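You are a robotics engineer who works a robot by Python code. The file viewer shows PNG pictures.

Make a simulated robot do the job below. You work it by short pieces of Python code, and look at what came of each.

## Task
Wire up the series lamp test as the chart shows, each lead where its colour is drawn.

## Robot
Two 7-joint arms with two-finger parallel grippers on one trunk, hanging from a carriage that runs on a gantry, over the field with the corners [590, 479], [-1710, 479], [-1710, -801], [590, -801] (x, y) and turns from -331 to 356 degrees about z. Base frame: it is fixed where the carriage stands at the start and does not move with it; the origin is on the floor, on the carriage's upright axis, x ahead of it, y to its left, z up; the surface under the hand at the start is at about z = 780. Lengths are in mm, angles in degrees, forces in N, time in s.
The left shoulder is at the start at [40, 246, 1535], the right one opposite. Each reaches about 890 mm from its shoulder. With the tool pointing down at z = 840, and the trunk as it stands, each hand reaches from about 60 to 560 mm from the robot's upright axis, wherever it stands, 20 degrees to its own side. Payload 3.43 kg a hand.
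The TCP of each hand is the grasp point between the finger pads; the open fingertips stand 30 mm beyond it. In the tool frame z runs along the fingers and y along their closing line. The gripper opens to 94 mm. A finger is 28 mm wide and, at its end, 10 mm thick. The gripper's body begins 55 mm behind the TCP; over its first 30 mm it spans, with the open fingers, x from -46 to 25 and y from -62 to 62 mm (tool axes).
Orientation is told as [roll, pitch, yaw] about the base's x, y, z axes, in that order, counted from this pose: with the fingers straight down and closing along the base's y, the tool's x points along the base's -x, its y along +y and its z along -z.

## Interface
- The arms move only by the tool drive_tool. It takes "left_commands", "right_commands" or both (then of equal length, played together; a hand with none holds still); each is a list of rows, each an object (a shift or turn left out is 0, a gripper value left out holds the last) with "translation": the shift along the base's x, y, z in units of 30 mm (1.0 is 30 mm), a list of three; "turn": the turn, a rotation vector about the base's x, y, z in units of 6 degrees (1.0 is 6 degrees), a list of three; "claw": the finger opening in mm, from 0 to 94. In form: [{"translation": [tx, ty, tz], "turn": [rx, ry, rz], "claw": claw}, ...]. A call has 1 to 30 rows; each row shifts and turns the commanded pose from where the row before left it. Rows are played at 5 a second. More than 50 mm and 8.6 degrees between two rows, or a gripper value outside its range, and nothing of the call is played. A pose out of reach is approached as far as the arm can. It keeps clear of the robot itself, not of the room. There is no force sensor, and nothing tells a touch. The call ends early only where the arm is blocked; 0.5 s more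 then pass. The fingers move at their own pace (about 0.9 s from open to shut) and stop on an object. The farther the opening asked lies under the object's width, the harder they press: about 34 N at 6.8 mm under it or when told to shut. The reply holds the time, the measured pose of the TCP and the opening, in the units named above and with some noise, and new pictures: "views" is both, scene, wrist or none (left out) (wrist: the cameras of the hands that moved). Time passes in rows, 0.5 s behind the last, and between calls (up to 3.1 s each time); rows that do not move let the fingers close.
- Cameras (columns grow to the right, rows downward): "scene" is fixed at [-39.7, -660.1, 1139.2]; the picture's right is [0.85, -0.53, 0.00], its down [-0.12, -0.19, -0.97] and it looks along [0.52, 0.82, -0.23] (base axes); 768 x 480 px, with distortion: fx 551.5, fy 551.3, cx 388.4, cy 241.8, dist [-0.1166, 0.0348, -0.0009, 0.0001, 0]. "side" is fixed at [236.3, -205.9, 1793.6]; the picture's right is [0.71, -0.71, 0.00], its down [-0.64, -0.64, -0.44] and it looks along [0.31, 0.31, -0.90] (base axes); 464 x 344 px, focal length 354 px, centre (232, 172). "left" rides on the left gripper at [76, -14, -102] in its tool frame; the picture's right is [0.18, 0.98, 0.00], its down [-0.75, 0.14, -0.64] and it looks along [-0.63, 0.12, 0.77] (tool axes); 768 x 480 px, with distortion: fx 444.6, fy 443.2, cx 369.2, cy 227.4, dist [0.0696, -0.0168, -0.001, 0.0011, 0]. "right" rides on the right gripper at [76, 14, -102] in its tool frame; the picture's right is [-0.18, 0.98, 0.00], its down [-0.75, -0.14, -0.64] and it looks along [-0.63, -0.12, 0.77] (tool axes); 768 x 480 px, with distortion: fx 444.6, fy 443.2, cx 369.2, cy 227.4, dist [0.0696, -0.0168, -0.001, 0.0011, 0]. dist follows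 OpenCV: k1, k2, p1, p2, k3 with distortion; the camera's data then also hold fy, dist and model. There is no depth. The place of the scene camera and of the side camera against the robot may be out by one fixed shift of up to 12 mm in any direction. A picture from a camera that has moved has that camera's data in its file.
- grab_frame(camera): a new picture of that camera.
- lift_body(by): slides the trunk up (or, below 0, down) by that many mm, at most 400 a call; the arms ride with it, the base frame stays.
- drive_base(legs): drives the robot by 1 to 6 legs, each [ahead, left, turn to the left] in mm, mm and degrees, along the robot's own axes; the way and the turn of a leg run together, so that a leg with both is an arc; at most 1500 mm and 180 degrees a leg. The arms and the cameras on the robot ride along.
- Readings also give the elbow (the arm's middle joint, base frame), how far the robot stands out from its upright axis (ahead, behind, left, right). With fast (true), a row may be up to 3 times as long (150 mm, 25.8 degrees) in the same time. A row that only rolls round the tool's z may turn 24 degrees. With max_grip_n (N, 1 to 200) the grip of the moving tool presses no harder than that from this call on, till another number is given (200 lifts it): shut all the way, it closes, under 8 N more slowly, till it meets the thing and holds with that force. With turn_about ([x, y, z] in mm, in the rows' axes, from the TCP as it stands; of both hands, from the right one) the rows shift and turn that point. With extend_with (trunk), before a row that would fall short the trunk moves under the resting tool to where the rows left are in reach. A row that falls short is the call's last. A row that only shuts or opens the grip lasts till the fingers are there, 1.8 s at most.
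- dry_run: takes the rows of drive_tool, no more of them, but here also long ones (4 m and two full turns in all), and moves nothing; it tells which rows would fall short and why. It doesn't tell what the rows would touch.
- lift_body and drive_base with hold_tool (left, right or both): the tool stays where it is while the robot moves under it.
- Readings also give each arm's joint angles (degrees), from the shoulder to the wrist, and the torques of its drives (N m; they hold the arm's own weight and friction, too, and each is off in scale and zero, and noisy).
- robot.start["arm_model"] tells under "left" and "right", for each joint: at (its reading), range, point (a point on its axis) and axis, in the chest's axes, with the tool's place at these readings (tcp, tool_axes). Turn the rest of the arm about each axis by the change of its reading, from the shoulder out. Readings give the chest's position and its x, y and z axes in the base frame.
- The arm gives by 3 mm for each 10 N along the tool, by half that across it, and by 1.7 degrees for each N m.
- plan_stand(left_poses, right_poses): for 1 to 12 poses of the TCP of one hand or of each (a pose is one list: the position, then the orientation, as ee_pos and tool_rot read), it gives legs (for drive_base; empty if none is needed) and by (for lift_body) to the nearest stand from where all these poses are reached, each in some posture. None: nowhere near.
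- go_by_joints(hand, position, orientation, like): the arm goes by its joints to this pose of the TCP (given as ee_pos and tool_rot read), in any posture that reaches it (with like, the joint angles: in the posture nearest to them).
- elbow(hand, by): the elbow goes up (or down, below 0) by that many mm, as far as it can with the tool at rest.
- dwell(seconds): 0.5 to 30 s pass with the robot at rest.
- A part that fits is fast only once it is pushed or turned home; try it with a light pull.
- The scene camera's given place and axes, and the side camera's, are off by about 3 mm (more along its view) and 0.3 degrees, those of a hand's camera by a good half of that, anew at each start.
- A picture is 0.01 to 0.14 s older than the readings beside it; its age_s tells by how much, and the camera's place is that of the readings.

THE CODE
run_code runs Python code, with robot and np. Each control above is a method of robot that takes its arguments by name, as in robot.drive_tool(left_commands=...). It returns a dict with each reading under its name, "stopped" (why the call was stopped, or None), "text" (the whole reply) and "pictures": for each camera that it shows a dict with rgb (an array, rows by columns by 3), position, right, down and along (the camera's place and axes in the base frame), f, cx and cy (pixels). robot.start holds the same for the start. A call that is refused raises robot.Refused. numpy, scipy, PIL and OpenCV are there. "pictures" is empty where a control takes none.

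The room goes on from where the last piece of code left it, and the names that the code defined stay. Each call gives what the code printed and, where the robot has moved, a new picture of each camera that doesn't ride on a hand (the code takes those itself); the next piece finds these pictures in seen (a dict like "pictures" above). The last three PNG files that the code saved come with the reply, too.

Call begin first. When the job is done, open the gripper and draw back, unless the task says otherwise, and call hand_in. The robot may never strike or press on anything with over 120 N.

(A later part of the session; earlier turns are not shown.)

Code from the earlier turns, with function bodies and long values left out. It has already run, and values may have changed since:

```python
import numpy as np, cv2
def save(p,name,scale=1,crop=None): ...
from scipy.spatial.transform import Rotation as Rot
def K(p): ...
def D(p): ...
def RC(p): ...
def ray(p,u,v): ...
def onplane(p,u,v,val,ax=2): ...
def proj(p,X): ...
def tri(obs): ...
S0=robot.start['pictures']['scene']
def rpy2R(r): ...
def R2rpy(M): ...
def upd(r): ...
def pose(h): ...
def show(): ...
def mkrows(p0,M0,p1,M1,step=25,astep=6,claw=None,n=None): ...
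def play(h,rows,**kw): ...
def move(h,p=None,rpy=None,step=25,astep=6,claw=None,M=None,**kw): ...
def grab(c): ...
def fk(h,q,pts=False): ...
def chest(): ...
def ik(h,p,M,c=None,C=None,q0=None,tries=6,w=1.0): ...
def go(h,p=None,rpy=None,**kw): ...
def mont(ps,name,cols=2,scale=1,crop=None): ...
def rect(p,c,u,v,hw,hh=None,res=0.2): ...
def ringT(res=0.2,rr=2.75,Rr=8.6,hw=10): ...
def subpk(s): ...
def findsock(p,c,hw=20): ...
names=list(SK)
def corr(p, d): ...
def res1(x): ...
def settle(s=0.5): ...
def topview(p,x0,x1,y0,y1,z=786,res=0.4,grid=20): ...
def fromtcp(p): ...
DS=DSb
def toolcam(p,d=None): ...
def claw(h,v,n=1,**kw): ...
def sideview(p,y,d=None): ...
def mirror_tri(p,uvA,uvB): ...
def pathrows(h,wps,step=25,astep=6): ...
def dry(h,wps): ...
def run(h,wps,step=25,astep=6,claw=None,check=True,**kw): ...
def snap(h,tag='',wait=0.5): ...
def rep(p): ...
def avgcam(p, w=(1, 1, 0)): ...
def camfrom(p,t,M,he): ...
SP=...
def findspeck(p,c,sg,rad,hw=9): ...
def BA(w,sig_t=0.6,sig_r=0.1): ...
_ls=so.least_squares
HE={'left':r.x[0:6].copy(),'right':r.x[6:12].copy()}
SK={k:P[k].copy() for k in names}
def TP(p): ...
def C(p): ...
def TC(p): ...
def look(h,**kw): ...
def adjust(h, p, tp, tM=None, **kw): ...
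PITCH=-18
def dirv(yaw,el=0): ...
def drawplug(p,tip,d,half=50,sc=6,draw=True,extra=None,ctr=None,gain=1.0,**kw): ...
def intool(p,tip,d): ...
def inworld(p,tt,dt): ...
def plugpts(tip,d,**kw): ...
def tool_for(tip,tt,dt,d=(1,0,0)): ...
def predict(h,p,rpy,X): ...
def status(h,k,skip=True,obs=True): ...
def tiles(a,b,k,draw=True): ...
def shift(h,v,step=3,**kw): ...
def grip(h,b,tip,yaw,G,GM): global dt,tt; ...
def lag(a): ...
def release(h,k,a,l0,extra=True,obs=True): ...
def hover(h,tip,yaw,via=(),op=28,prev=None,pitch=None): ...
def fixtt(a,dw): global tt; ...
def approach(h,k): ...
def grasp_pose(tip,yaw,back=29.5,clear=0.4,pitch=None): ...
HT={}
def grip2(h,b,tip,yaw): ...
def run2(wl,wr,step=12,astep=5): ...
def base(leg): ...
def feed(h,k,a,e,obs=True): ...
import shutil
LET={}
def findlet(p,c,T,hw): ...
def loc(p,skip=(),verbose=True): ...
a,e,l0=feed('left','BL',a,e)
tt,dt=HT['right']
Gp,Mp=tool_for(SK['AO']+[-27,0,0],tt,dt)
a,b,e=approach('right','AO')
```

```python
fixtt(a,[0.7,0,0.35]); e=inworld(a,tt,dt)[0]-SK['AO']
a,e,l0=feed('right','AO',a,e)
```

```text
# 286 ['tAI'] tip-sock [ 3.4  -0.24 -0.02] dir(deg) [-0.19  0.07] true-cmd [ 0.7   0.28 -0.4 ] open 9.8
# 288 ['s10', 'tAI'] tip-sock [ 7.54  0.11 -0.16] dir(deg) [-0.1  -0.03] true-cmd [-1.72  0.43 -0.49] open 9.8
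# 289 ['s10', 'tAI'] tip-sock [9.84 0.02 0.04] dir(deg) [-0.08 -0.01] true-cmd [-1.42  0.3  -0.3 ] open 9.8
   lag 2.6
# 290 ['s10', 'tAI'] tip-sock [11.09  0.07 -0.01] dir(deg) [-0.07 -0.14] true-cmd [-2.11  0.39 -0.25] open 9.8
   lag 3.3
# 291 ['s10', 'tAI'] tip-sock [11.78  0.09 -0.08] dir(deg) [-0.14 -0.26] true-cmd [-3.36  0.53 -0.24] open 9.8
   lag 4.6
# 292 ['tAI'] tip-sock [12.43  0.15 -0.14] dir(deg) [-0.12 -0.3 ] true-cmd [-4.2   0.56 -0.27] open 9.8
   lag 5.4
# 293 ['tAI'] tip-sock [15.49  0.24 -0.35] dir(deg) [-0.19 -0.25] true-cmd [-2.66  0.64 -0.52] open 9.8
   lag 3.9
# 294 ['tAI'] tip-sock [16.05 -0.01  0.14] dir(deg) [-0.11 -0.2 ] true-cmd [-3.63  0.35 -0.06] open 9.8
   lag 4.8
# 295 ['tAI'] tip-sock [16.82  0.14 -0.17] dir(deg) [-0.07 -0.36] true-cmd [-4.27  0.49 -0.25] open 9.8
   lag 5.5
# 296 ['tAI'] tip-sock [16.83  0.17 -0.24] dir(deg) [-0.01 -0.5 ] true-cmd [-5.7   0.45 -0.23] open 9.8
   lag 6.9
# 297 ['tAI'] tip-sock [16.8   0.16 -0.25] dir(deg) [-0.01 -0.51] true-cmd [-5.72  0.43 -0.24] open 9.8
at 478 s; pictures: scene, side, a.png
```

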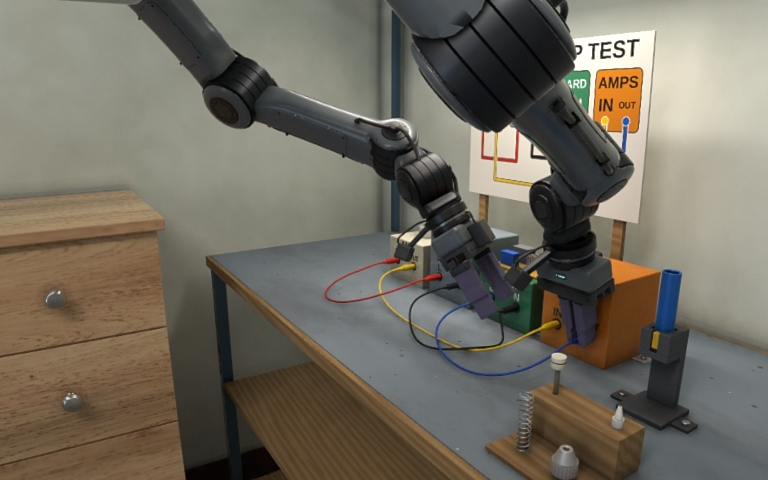

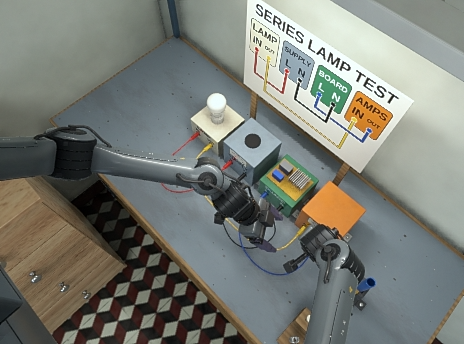

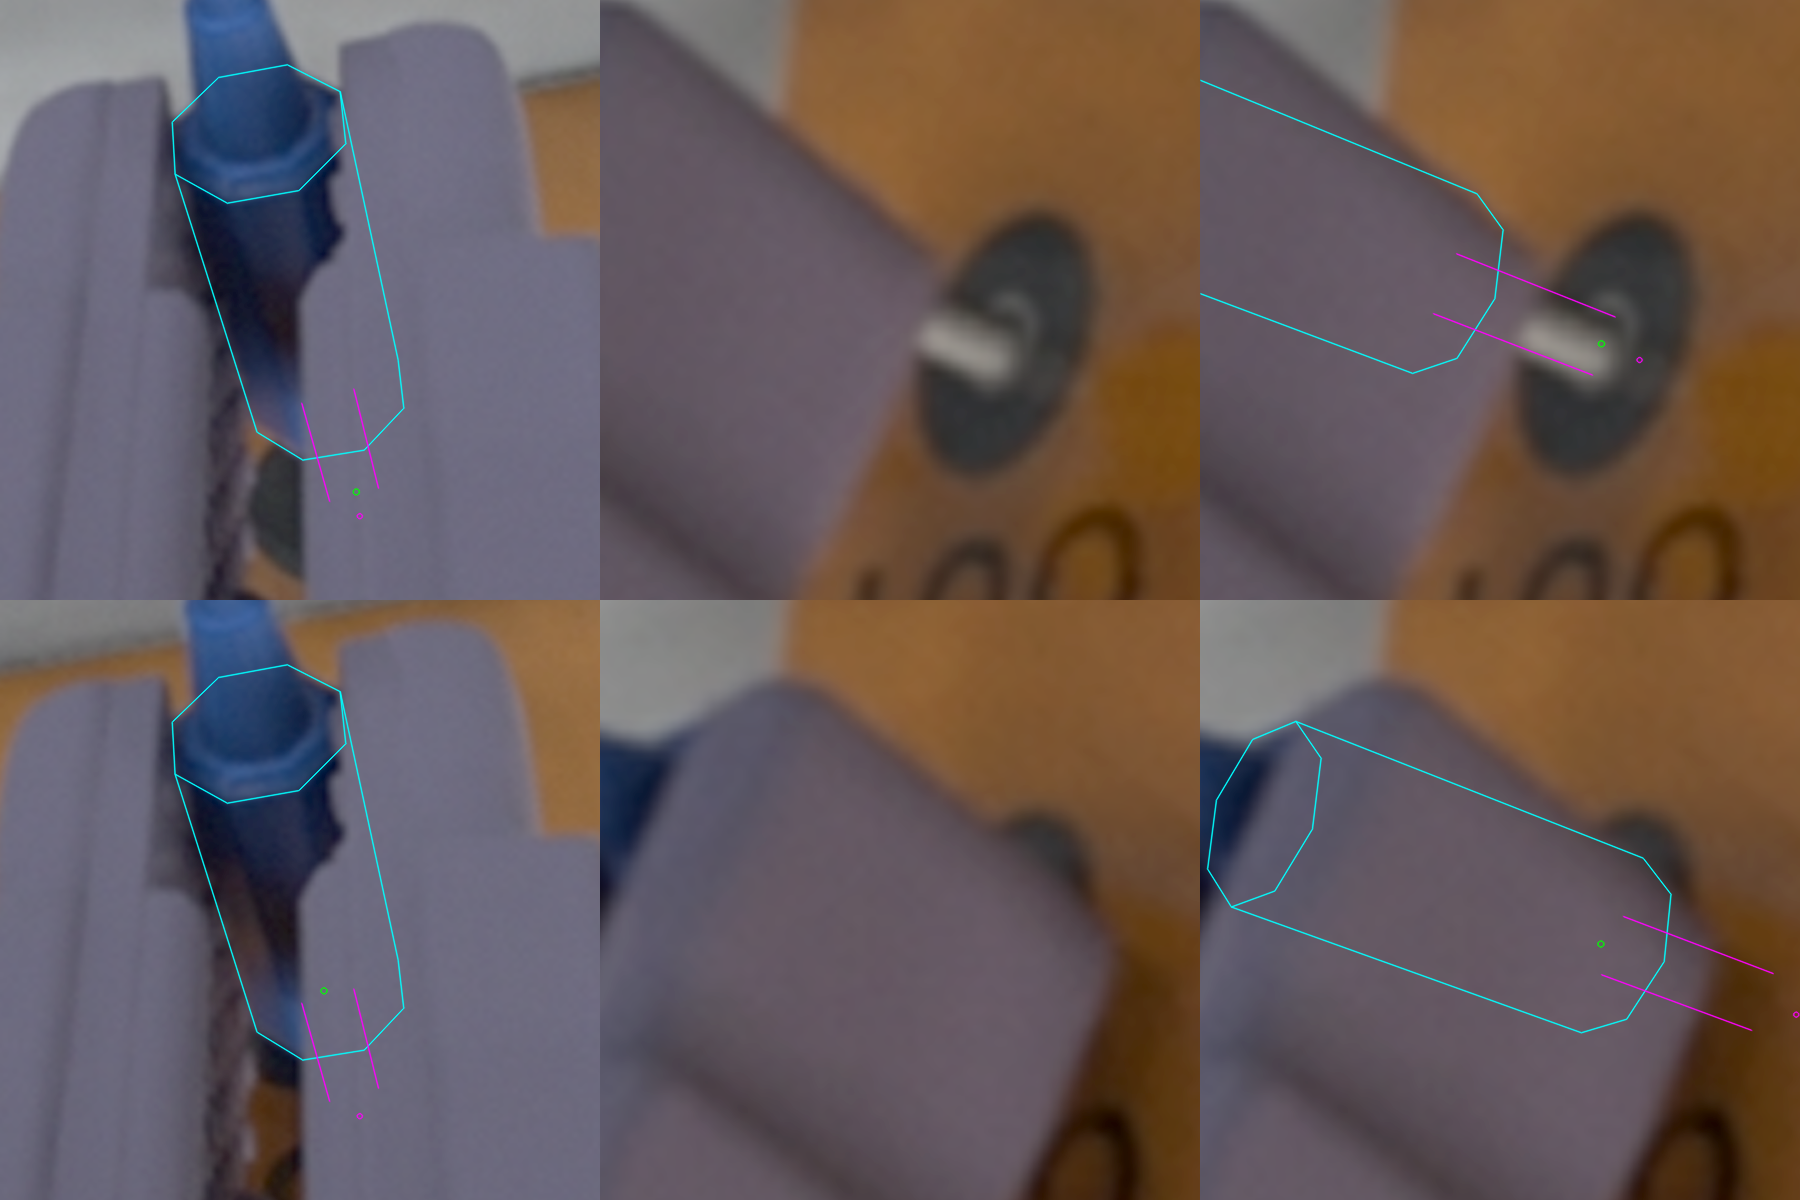

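```python
a,b=release('right','AO',a,l0-0.5,extra=False); shutil.copy('a.png','r.png')
run('left',[([500,0,915],[0,-30,-35]),([520,120,905],[0,-15,0])],claw=94)
V={}
run('right',[([530,-195,905],[0,-15,0])],claw=26); run('right',[([530,-180,900],[0,-15,0])],claw=94); V['AI']=V['AO']=look('right')
run('left',[([530,126,900],[0,-15,0])]); V['SL']=V['SN']=look('left')
run('left',[([530,274,900],[0,-15,0])]); V['LI']=V['LO']=look('left')
run('right',[([530,-30,900],[0,-15,0])]); V['BL']=V['BN']=look('right')
T=[]
for k in names:
    im=rect(C(V[k]),SK[k]+[-18,0,5.5],[0,-1,0],[-1,0,0],12,26,0.1).copy(); im=(255*(im/255.)**0.7).astype(np.uint8)
    for x in(0,-28): j=int(round((8-x)/0.1)); cv2.line(im,(0,j),(50,j),(0,255,255),1); cv2.line(im,(190,j),(240,j),(0,255,255),1)
    cv2.putText(im,k,(5,510),0,0.8,(255,255,255),2); T.append(im)
mont(T,'a.png',8)
mont([V[k]['rgb'][:300][::-1,::-1] for k in('LI','SL','BL','AI')],'b.png',2)
```

```text
# 299 ['tAI'] tip-sock [17.06  0.21 -0.22] dir(deg) [-0.11  0.06] true-cmd [ 3.39  0.52 -0.61] open 9.8
moved under pull 0.25871137960643864 pull lag 2.68741048368463
# 300 ['tAI'] tip-sock [16.99  0.18 -0.23] dir(deg) [-0.12  0.01] true-cmd [ 0.15  0.51 -0.58] open 9.8
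# 301 right marks ['tAI'] corr [-0.25 -0.15 -0.35] true [ 565.78 -203.27  885.53] [  0.19 -18.19  -0.22] true-cmd [0.74 0.88 0.2 ] open 26.1
# 302 left marks ['s7', 's9', 's10', 'tBN', 'tAI'] corr [-0.58 -1.03  0.62] true [511.68 -87.33 880.8 ] [ -0.04 -35.11 -59.69] true-cmd [-1.32  0.67 -1.2 ] open 79.8
# 303 right marks ['s10', 'tBN', 'tAI'] corr [-0.23 -0.15  0.03] true [ 531.21 -180.05  900.23] [  0.08 -15.02  -0.09] true-cmd [ 1.21 -0.05  0.23] open 93.7
# 304 left marks ['s5', 'tSN', 'tSL'] corr [ 0.21 -0.71  0.25] true [531.05 127.22 899.19] [ -0.23 -14.79  -0.13] true-cmd [ 1.05  1.22 -0.81] open 93.7
# 305 left marks ['s5', 'n1', 'n2'] corr [ 0.33  0.28 -0.19] true [530.59 274.23 899.16] [ -0.22 -14.8   -0.14] true-cmd [ 0.59  0.23 -0.84] open 93.7
# 306 right marks ['s10', 'tBN', 'tSN'] corr [-0.34 -1.04  0.82] true [530.62 -30.99 899.6 ] [  0.14 -15.03  -0.13] true-cmd [ 0.62 -0.99 -0.4 ] open 93.7
at 496 s; pictures: scene, side, r.png, a.png, b.png
```

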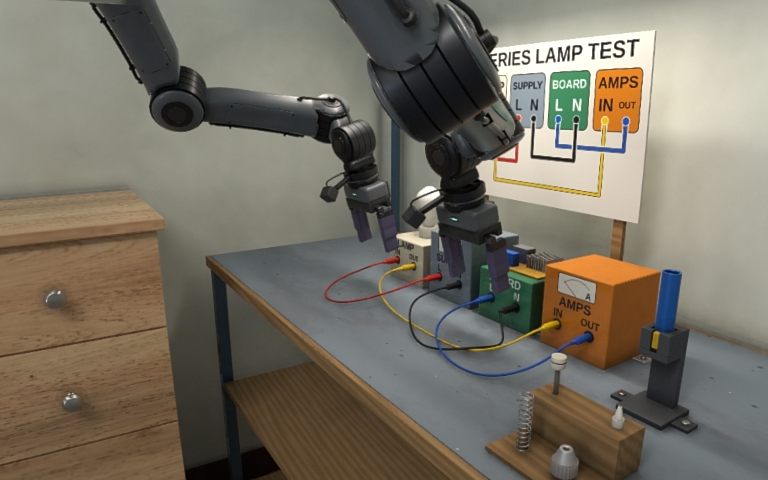

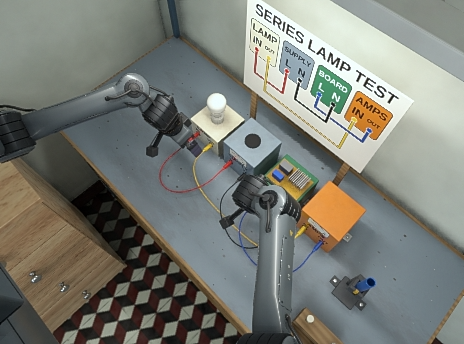

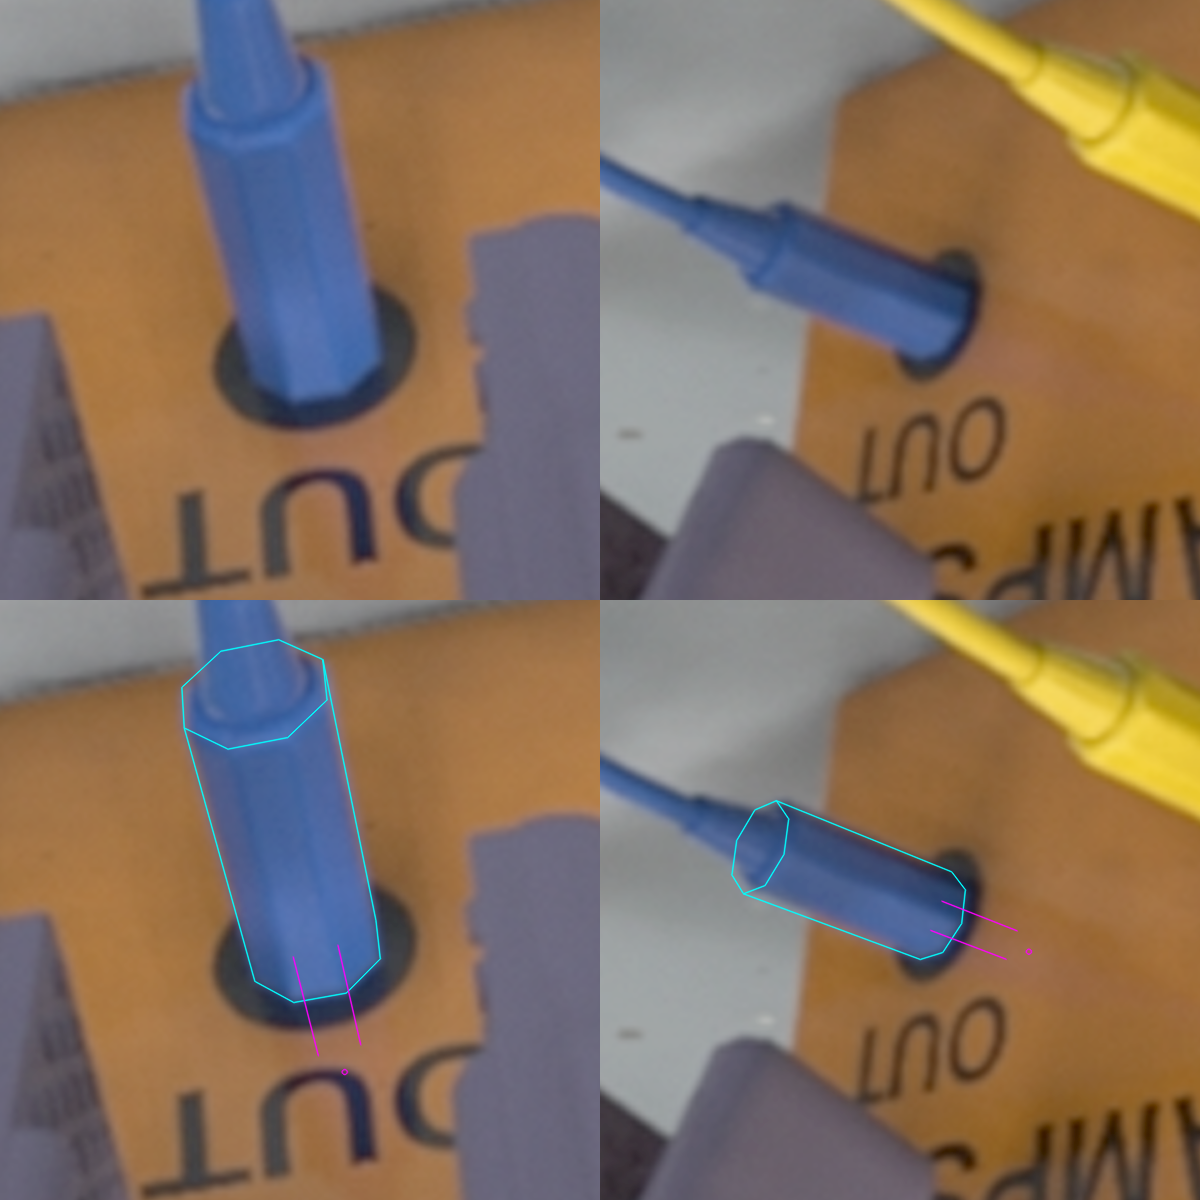

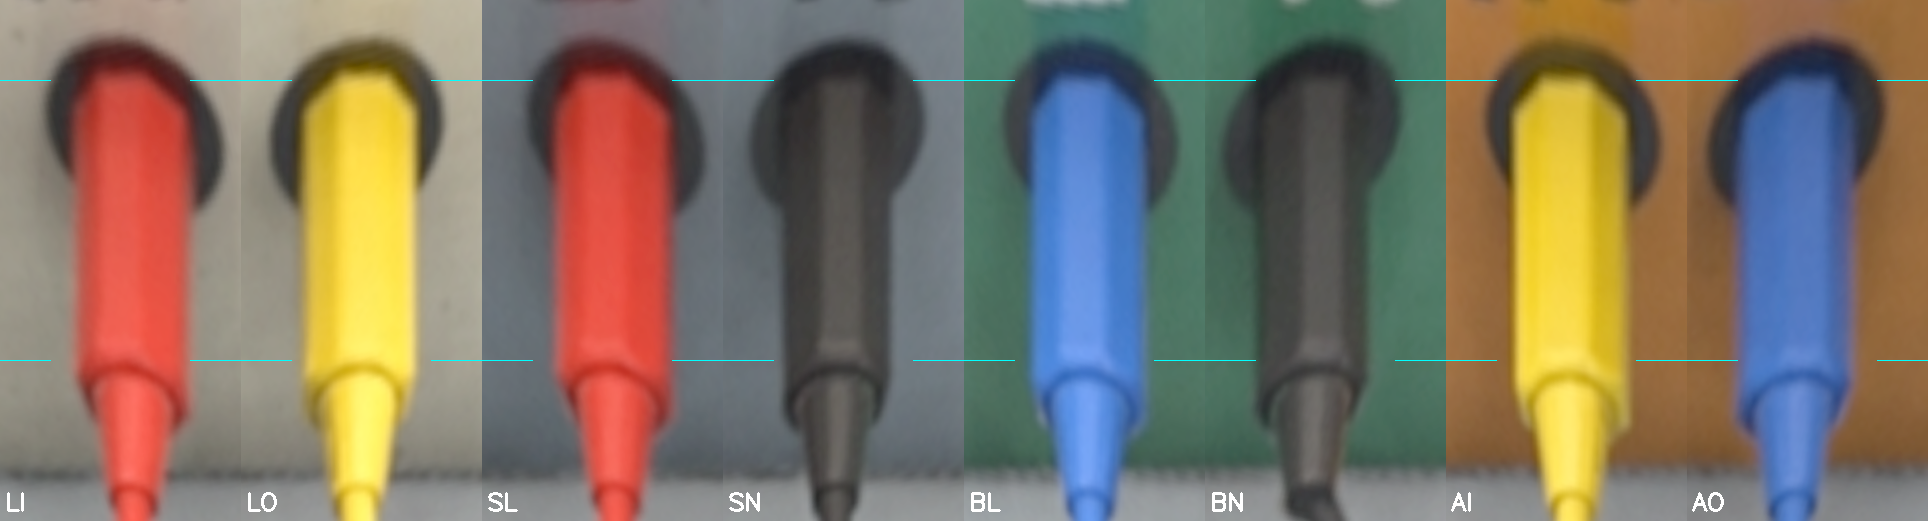

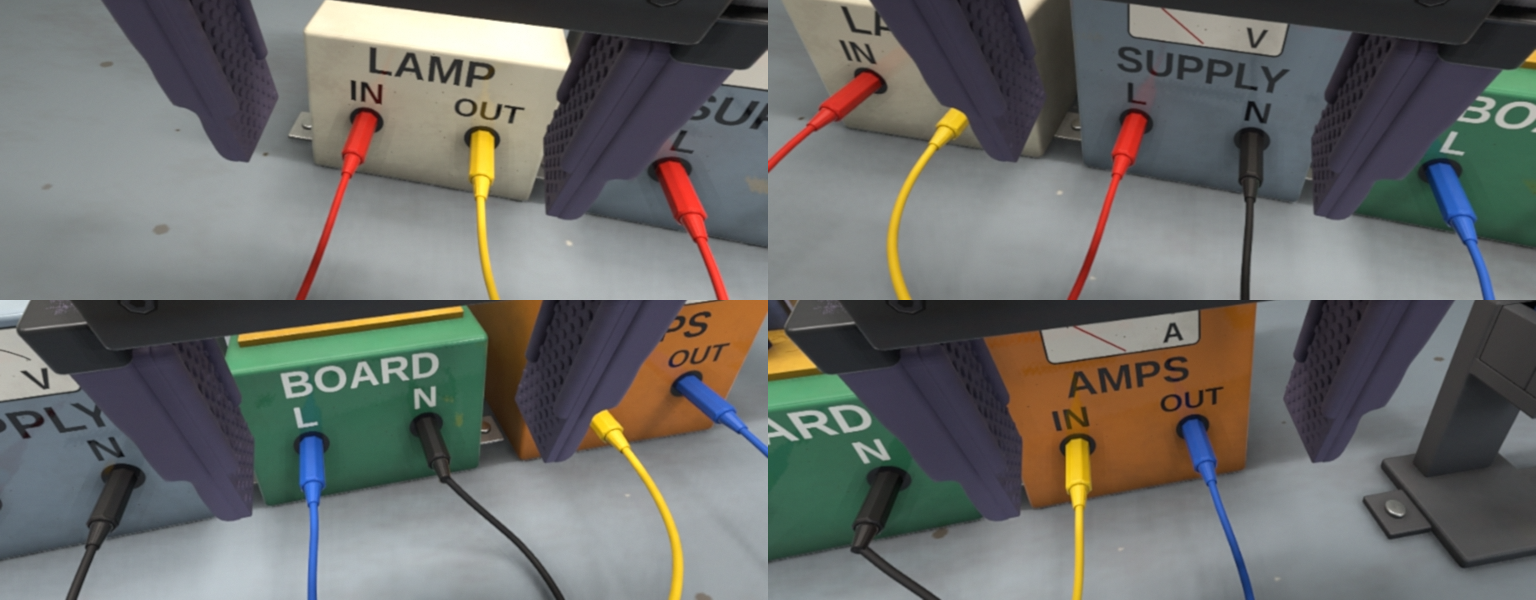

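```python
run2([([490,280,960],[0,-25,0]),([440,340,1040],[0,-30,0])],[([480,-100,970],[0,-25,0]),([400,-230,1080],[0,-30,0])],step=20)
r=upd(robot.lift_body(by=100)); settle(5); show()
S1=grab('scene'); SD1=grab('side')
save(S1,'a.png',2)
mont([S0['rgb'][170:480,380:720],S1['rgb'][170:480,380:720]],'b.png',2,2)
save(SD1,'c.png',3)
```

```text
left [440.8, 340.6, 1138.9] [-0.4, -29.9, 0.2] 93.7 q [0.7, 54.0, -10.3, 119.4, -65.5, -47.7, 101.8] elb [70.0, 517.8, 1325.7]
right [401.1, -229.1, 1179.1] [0.0, -30.1, 0.1] 93.7 q [53.1, 57.4, -71.6, 133.1, -80.1, -51.4, 155.1] elb [214.6, -517.1, 1410.4]
t 506.4 chest [0.7, -2.6, 1527.3] [0.7, -2.8, 0.2]
at 506 s; pictures: scene, side, a.png, b.png, c.png
```

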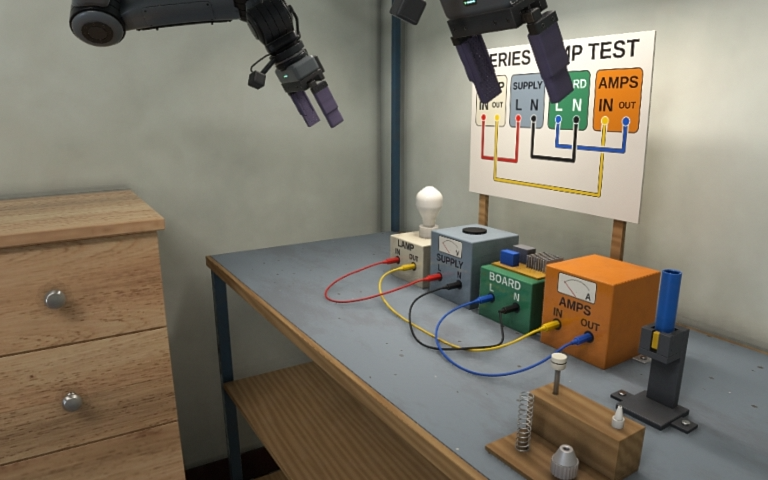

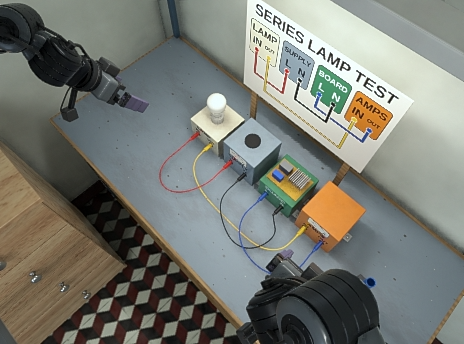

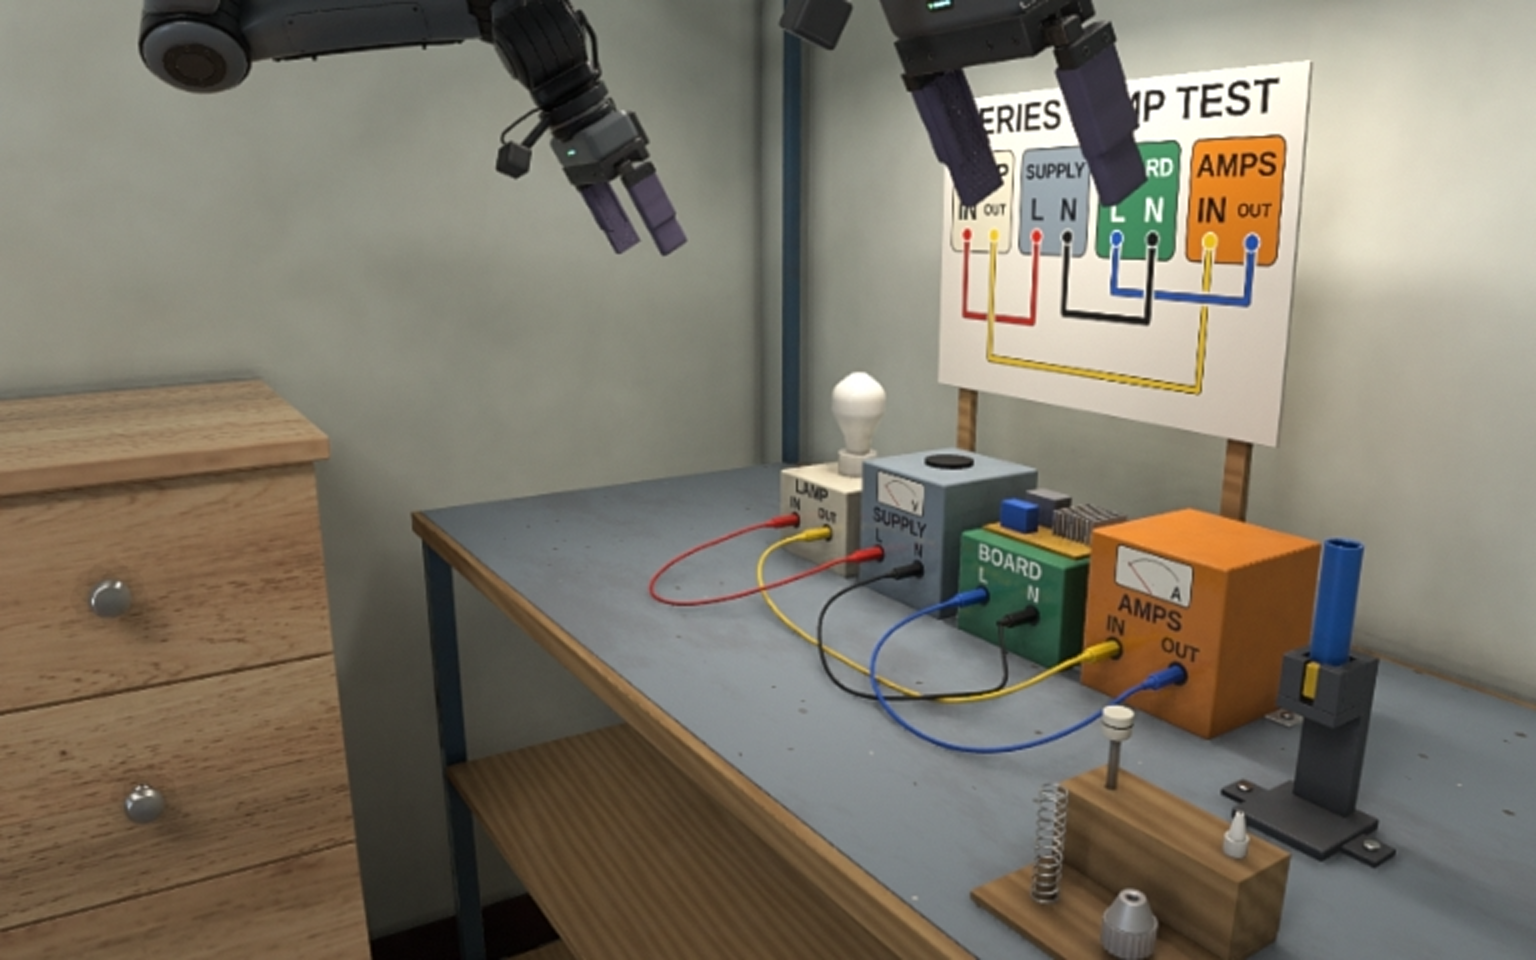

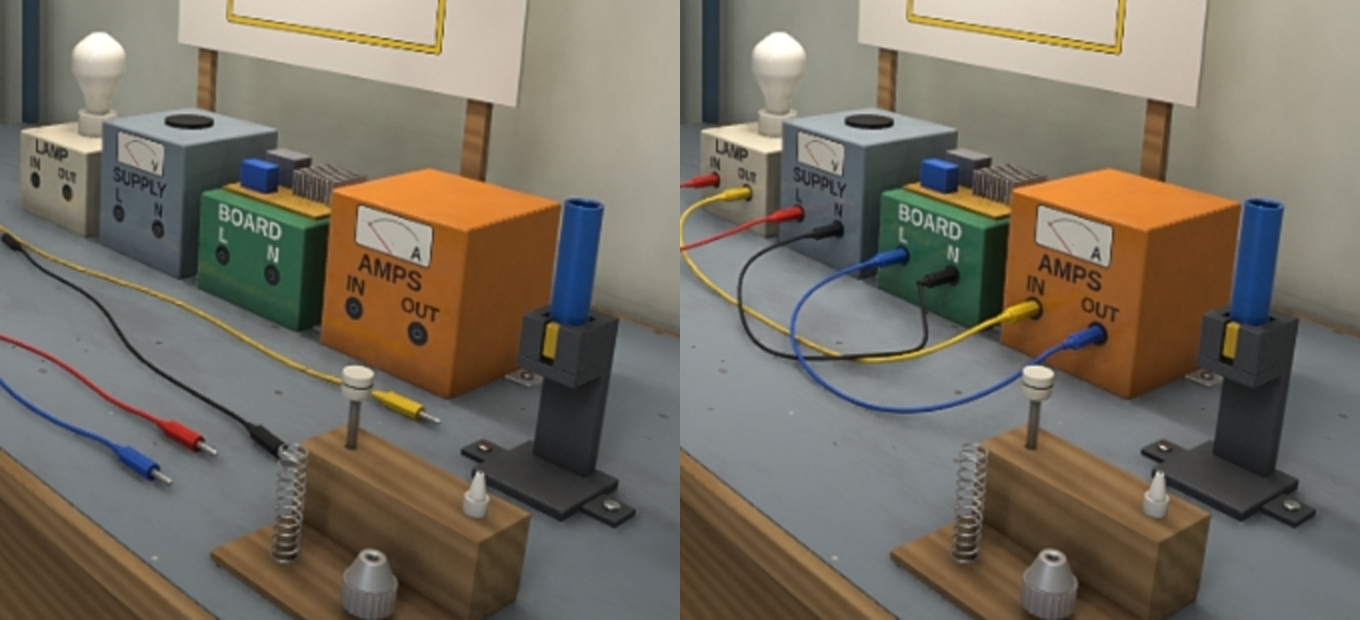

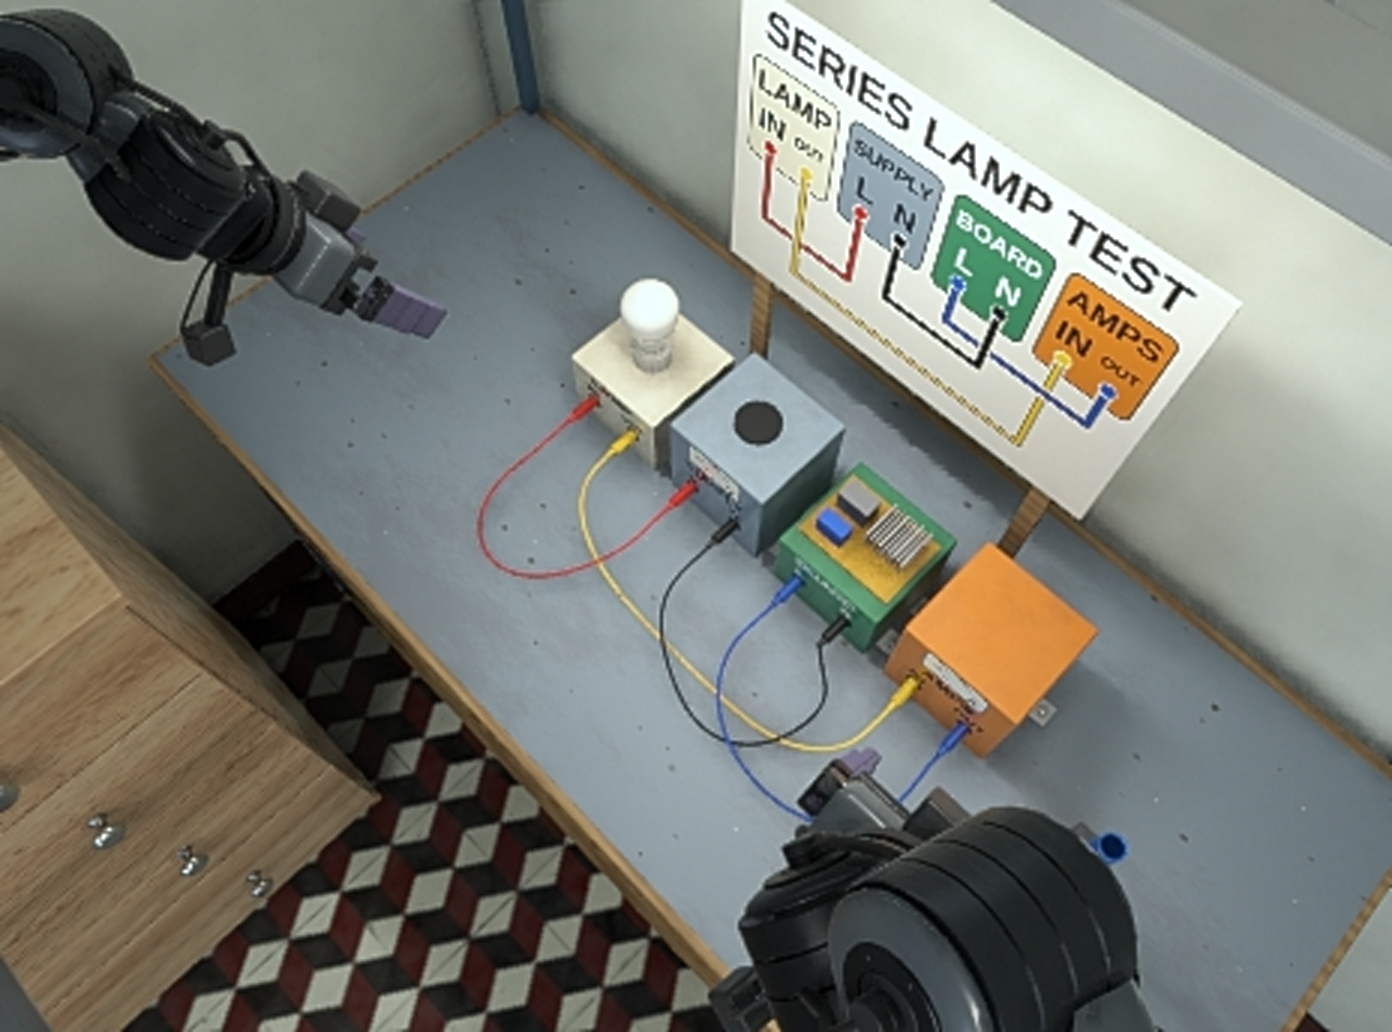

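Request:
hand_in()

```text
Handed in.
```

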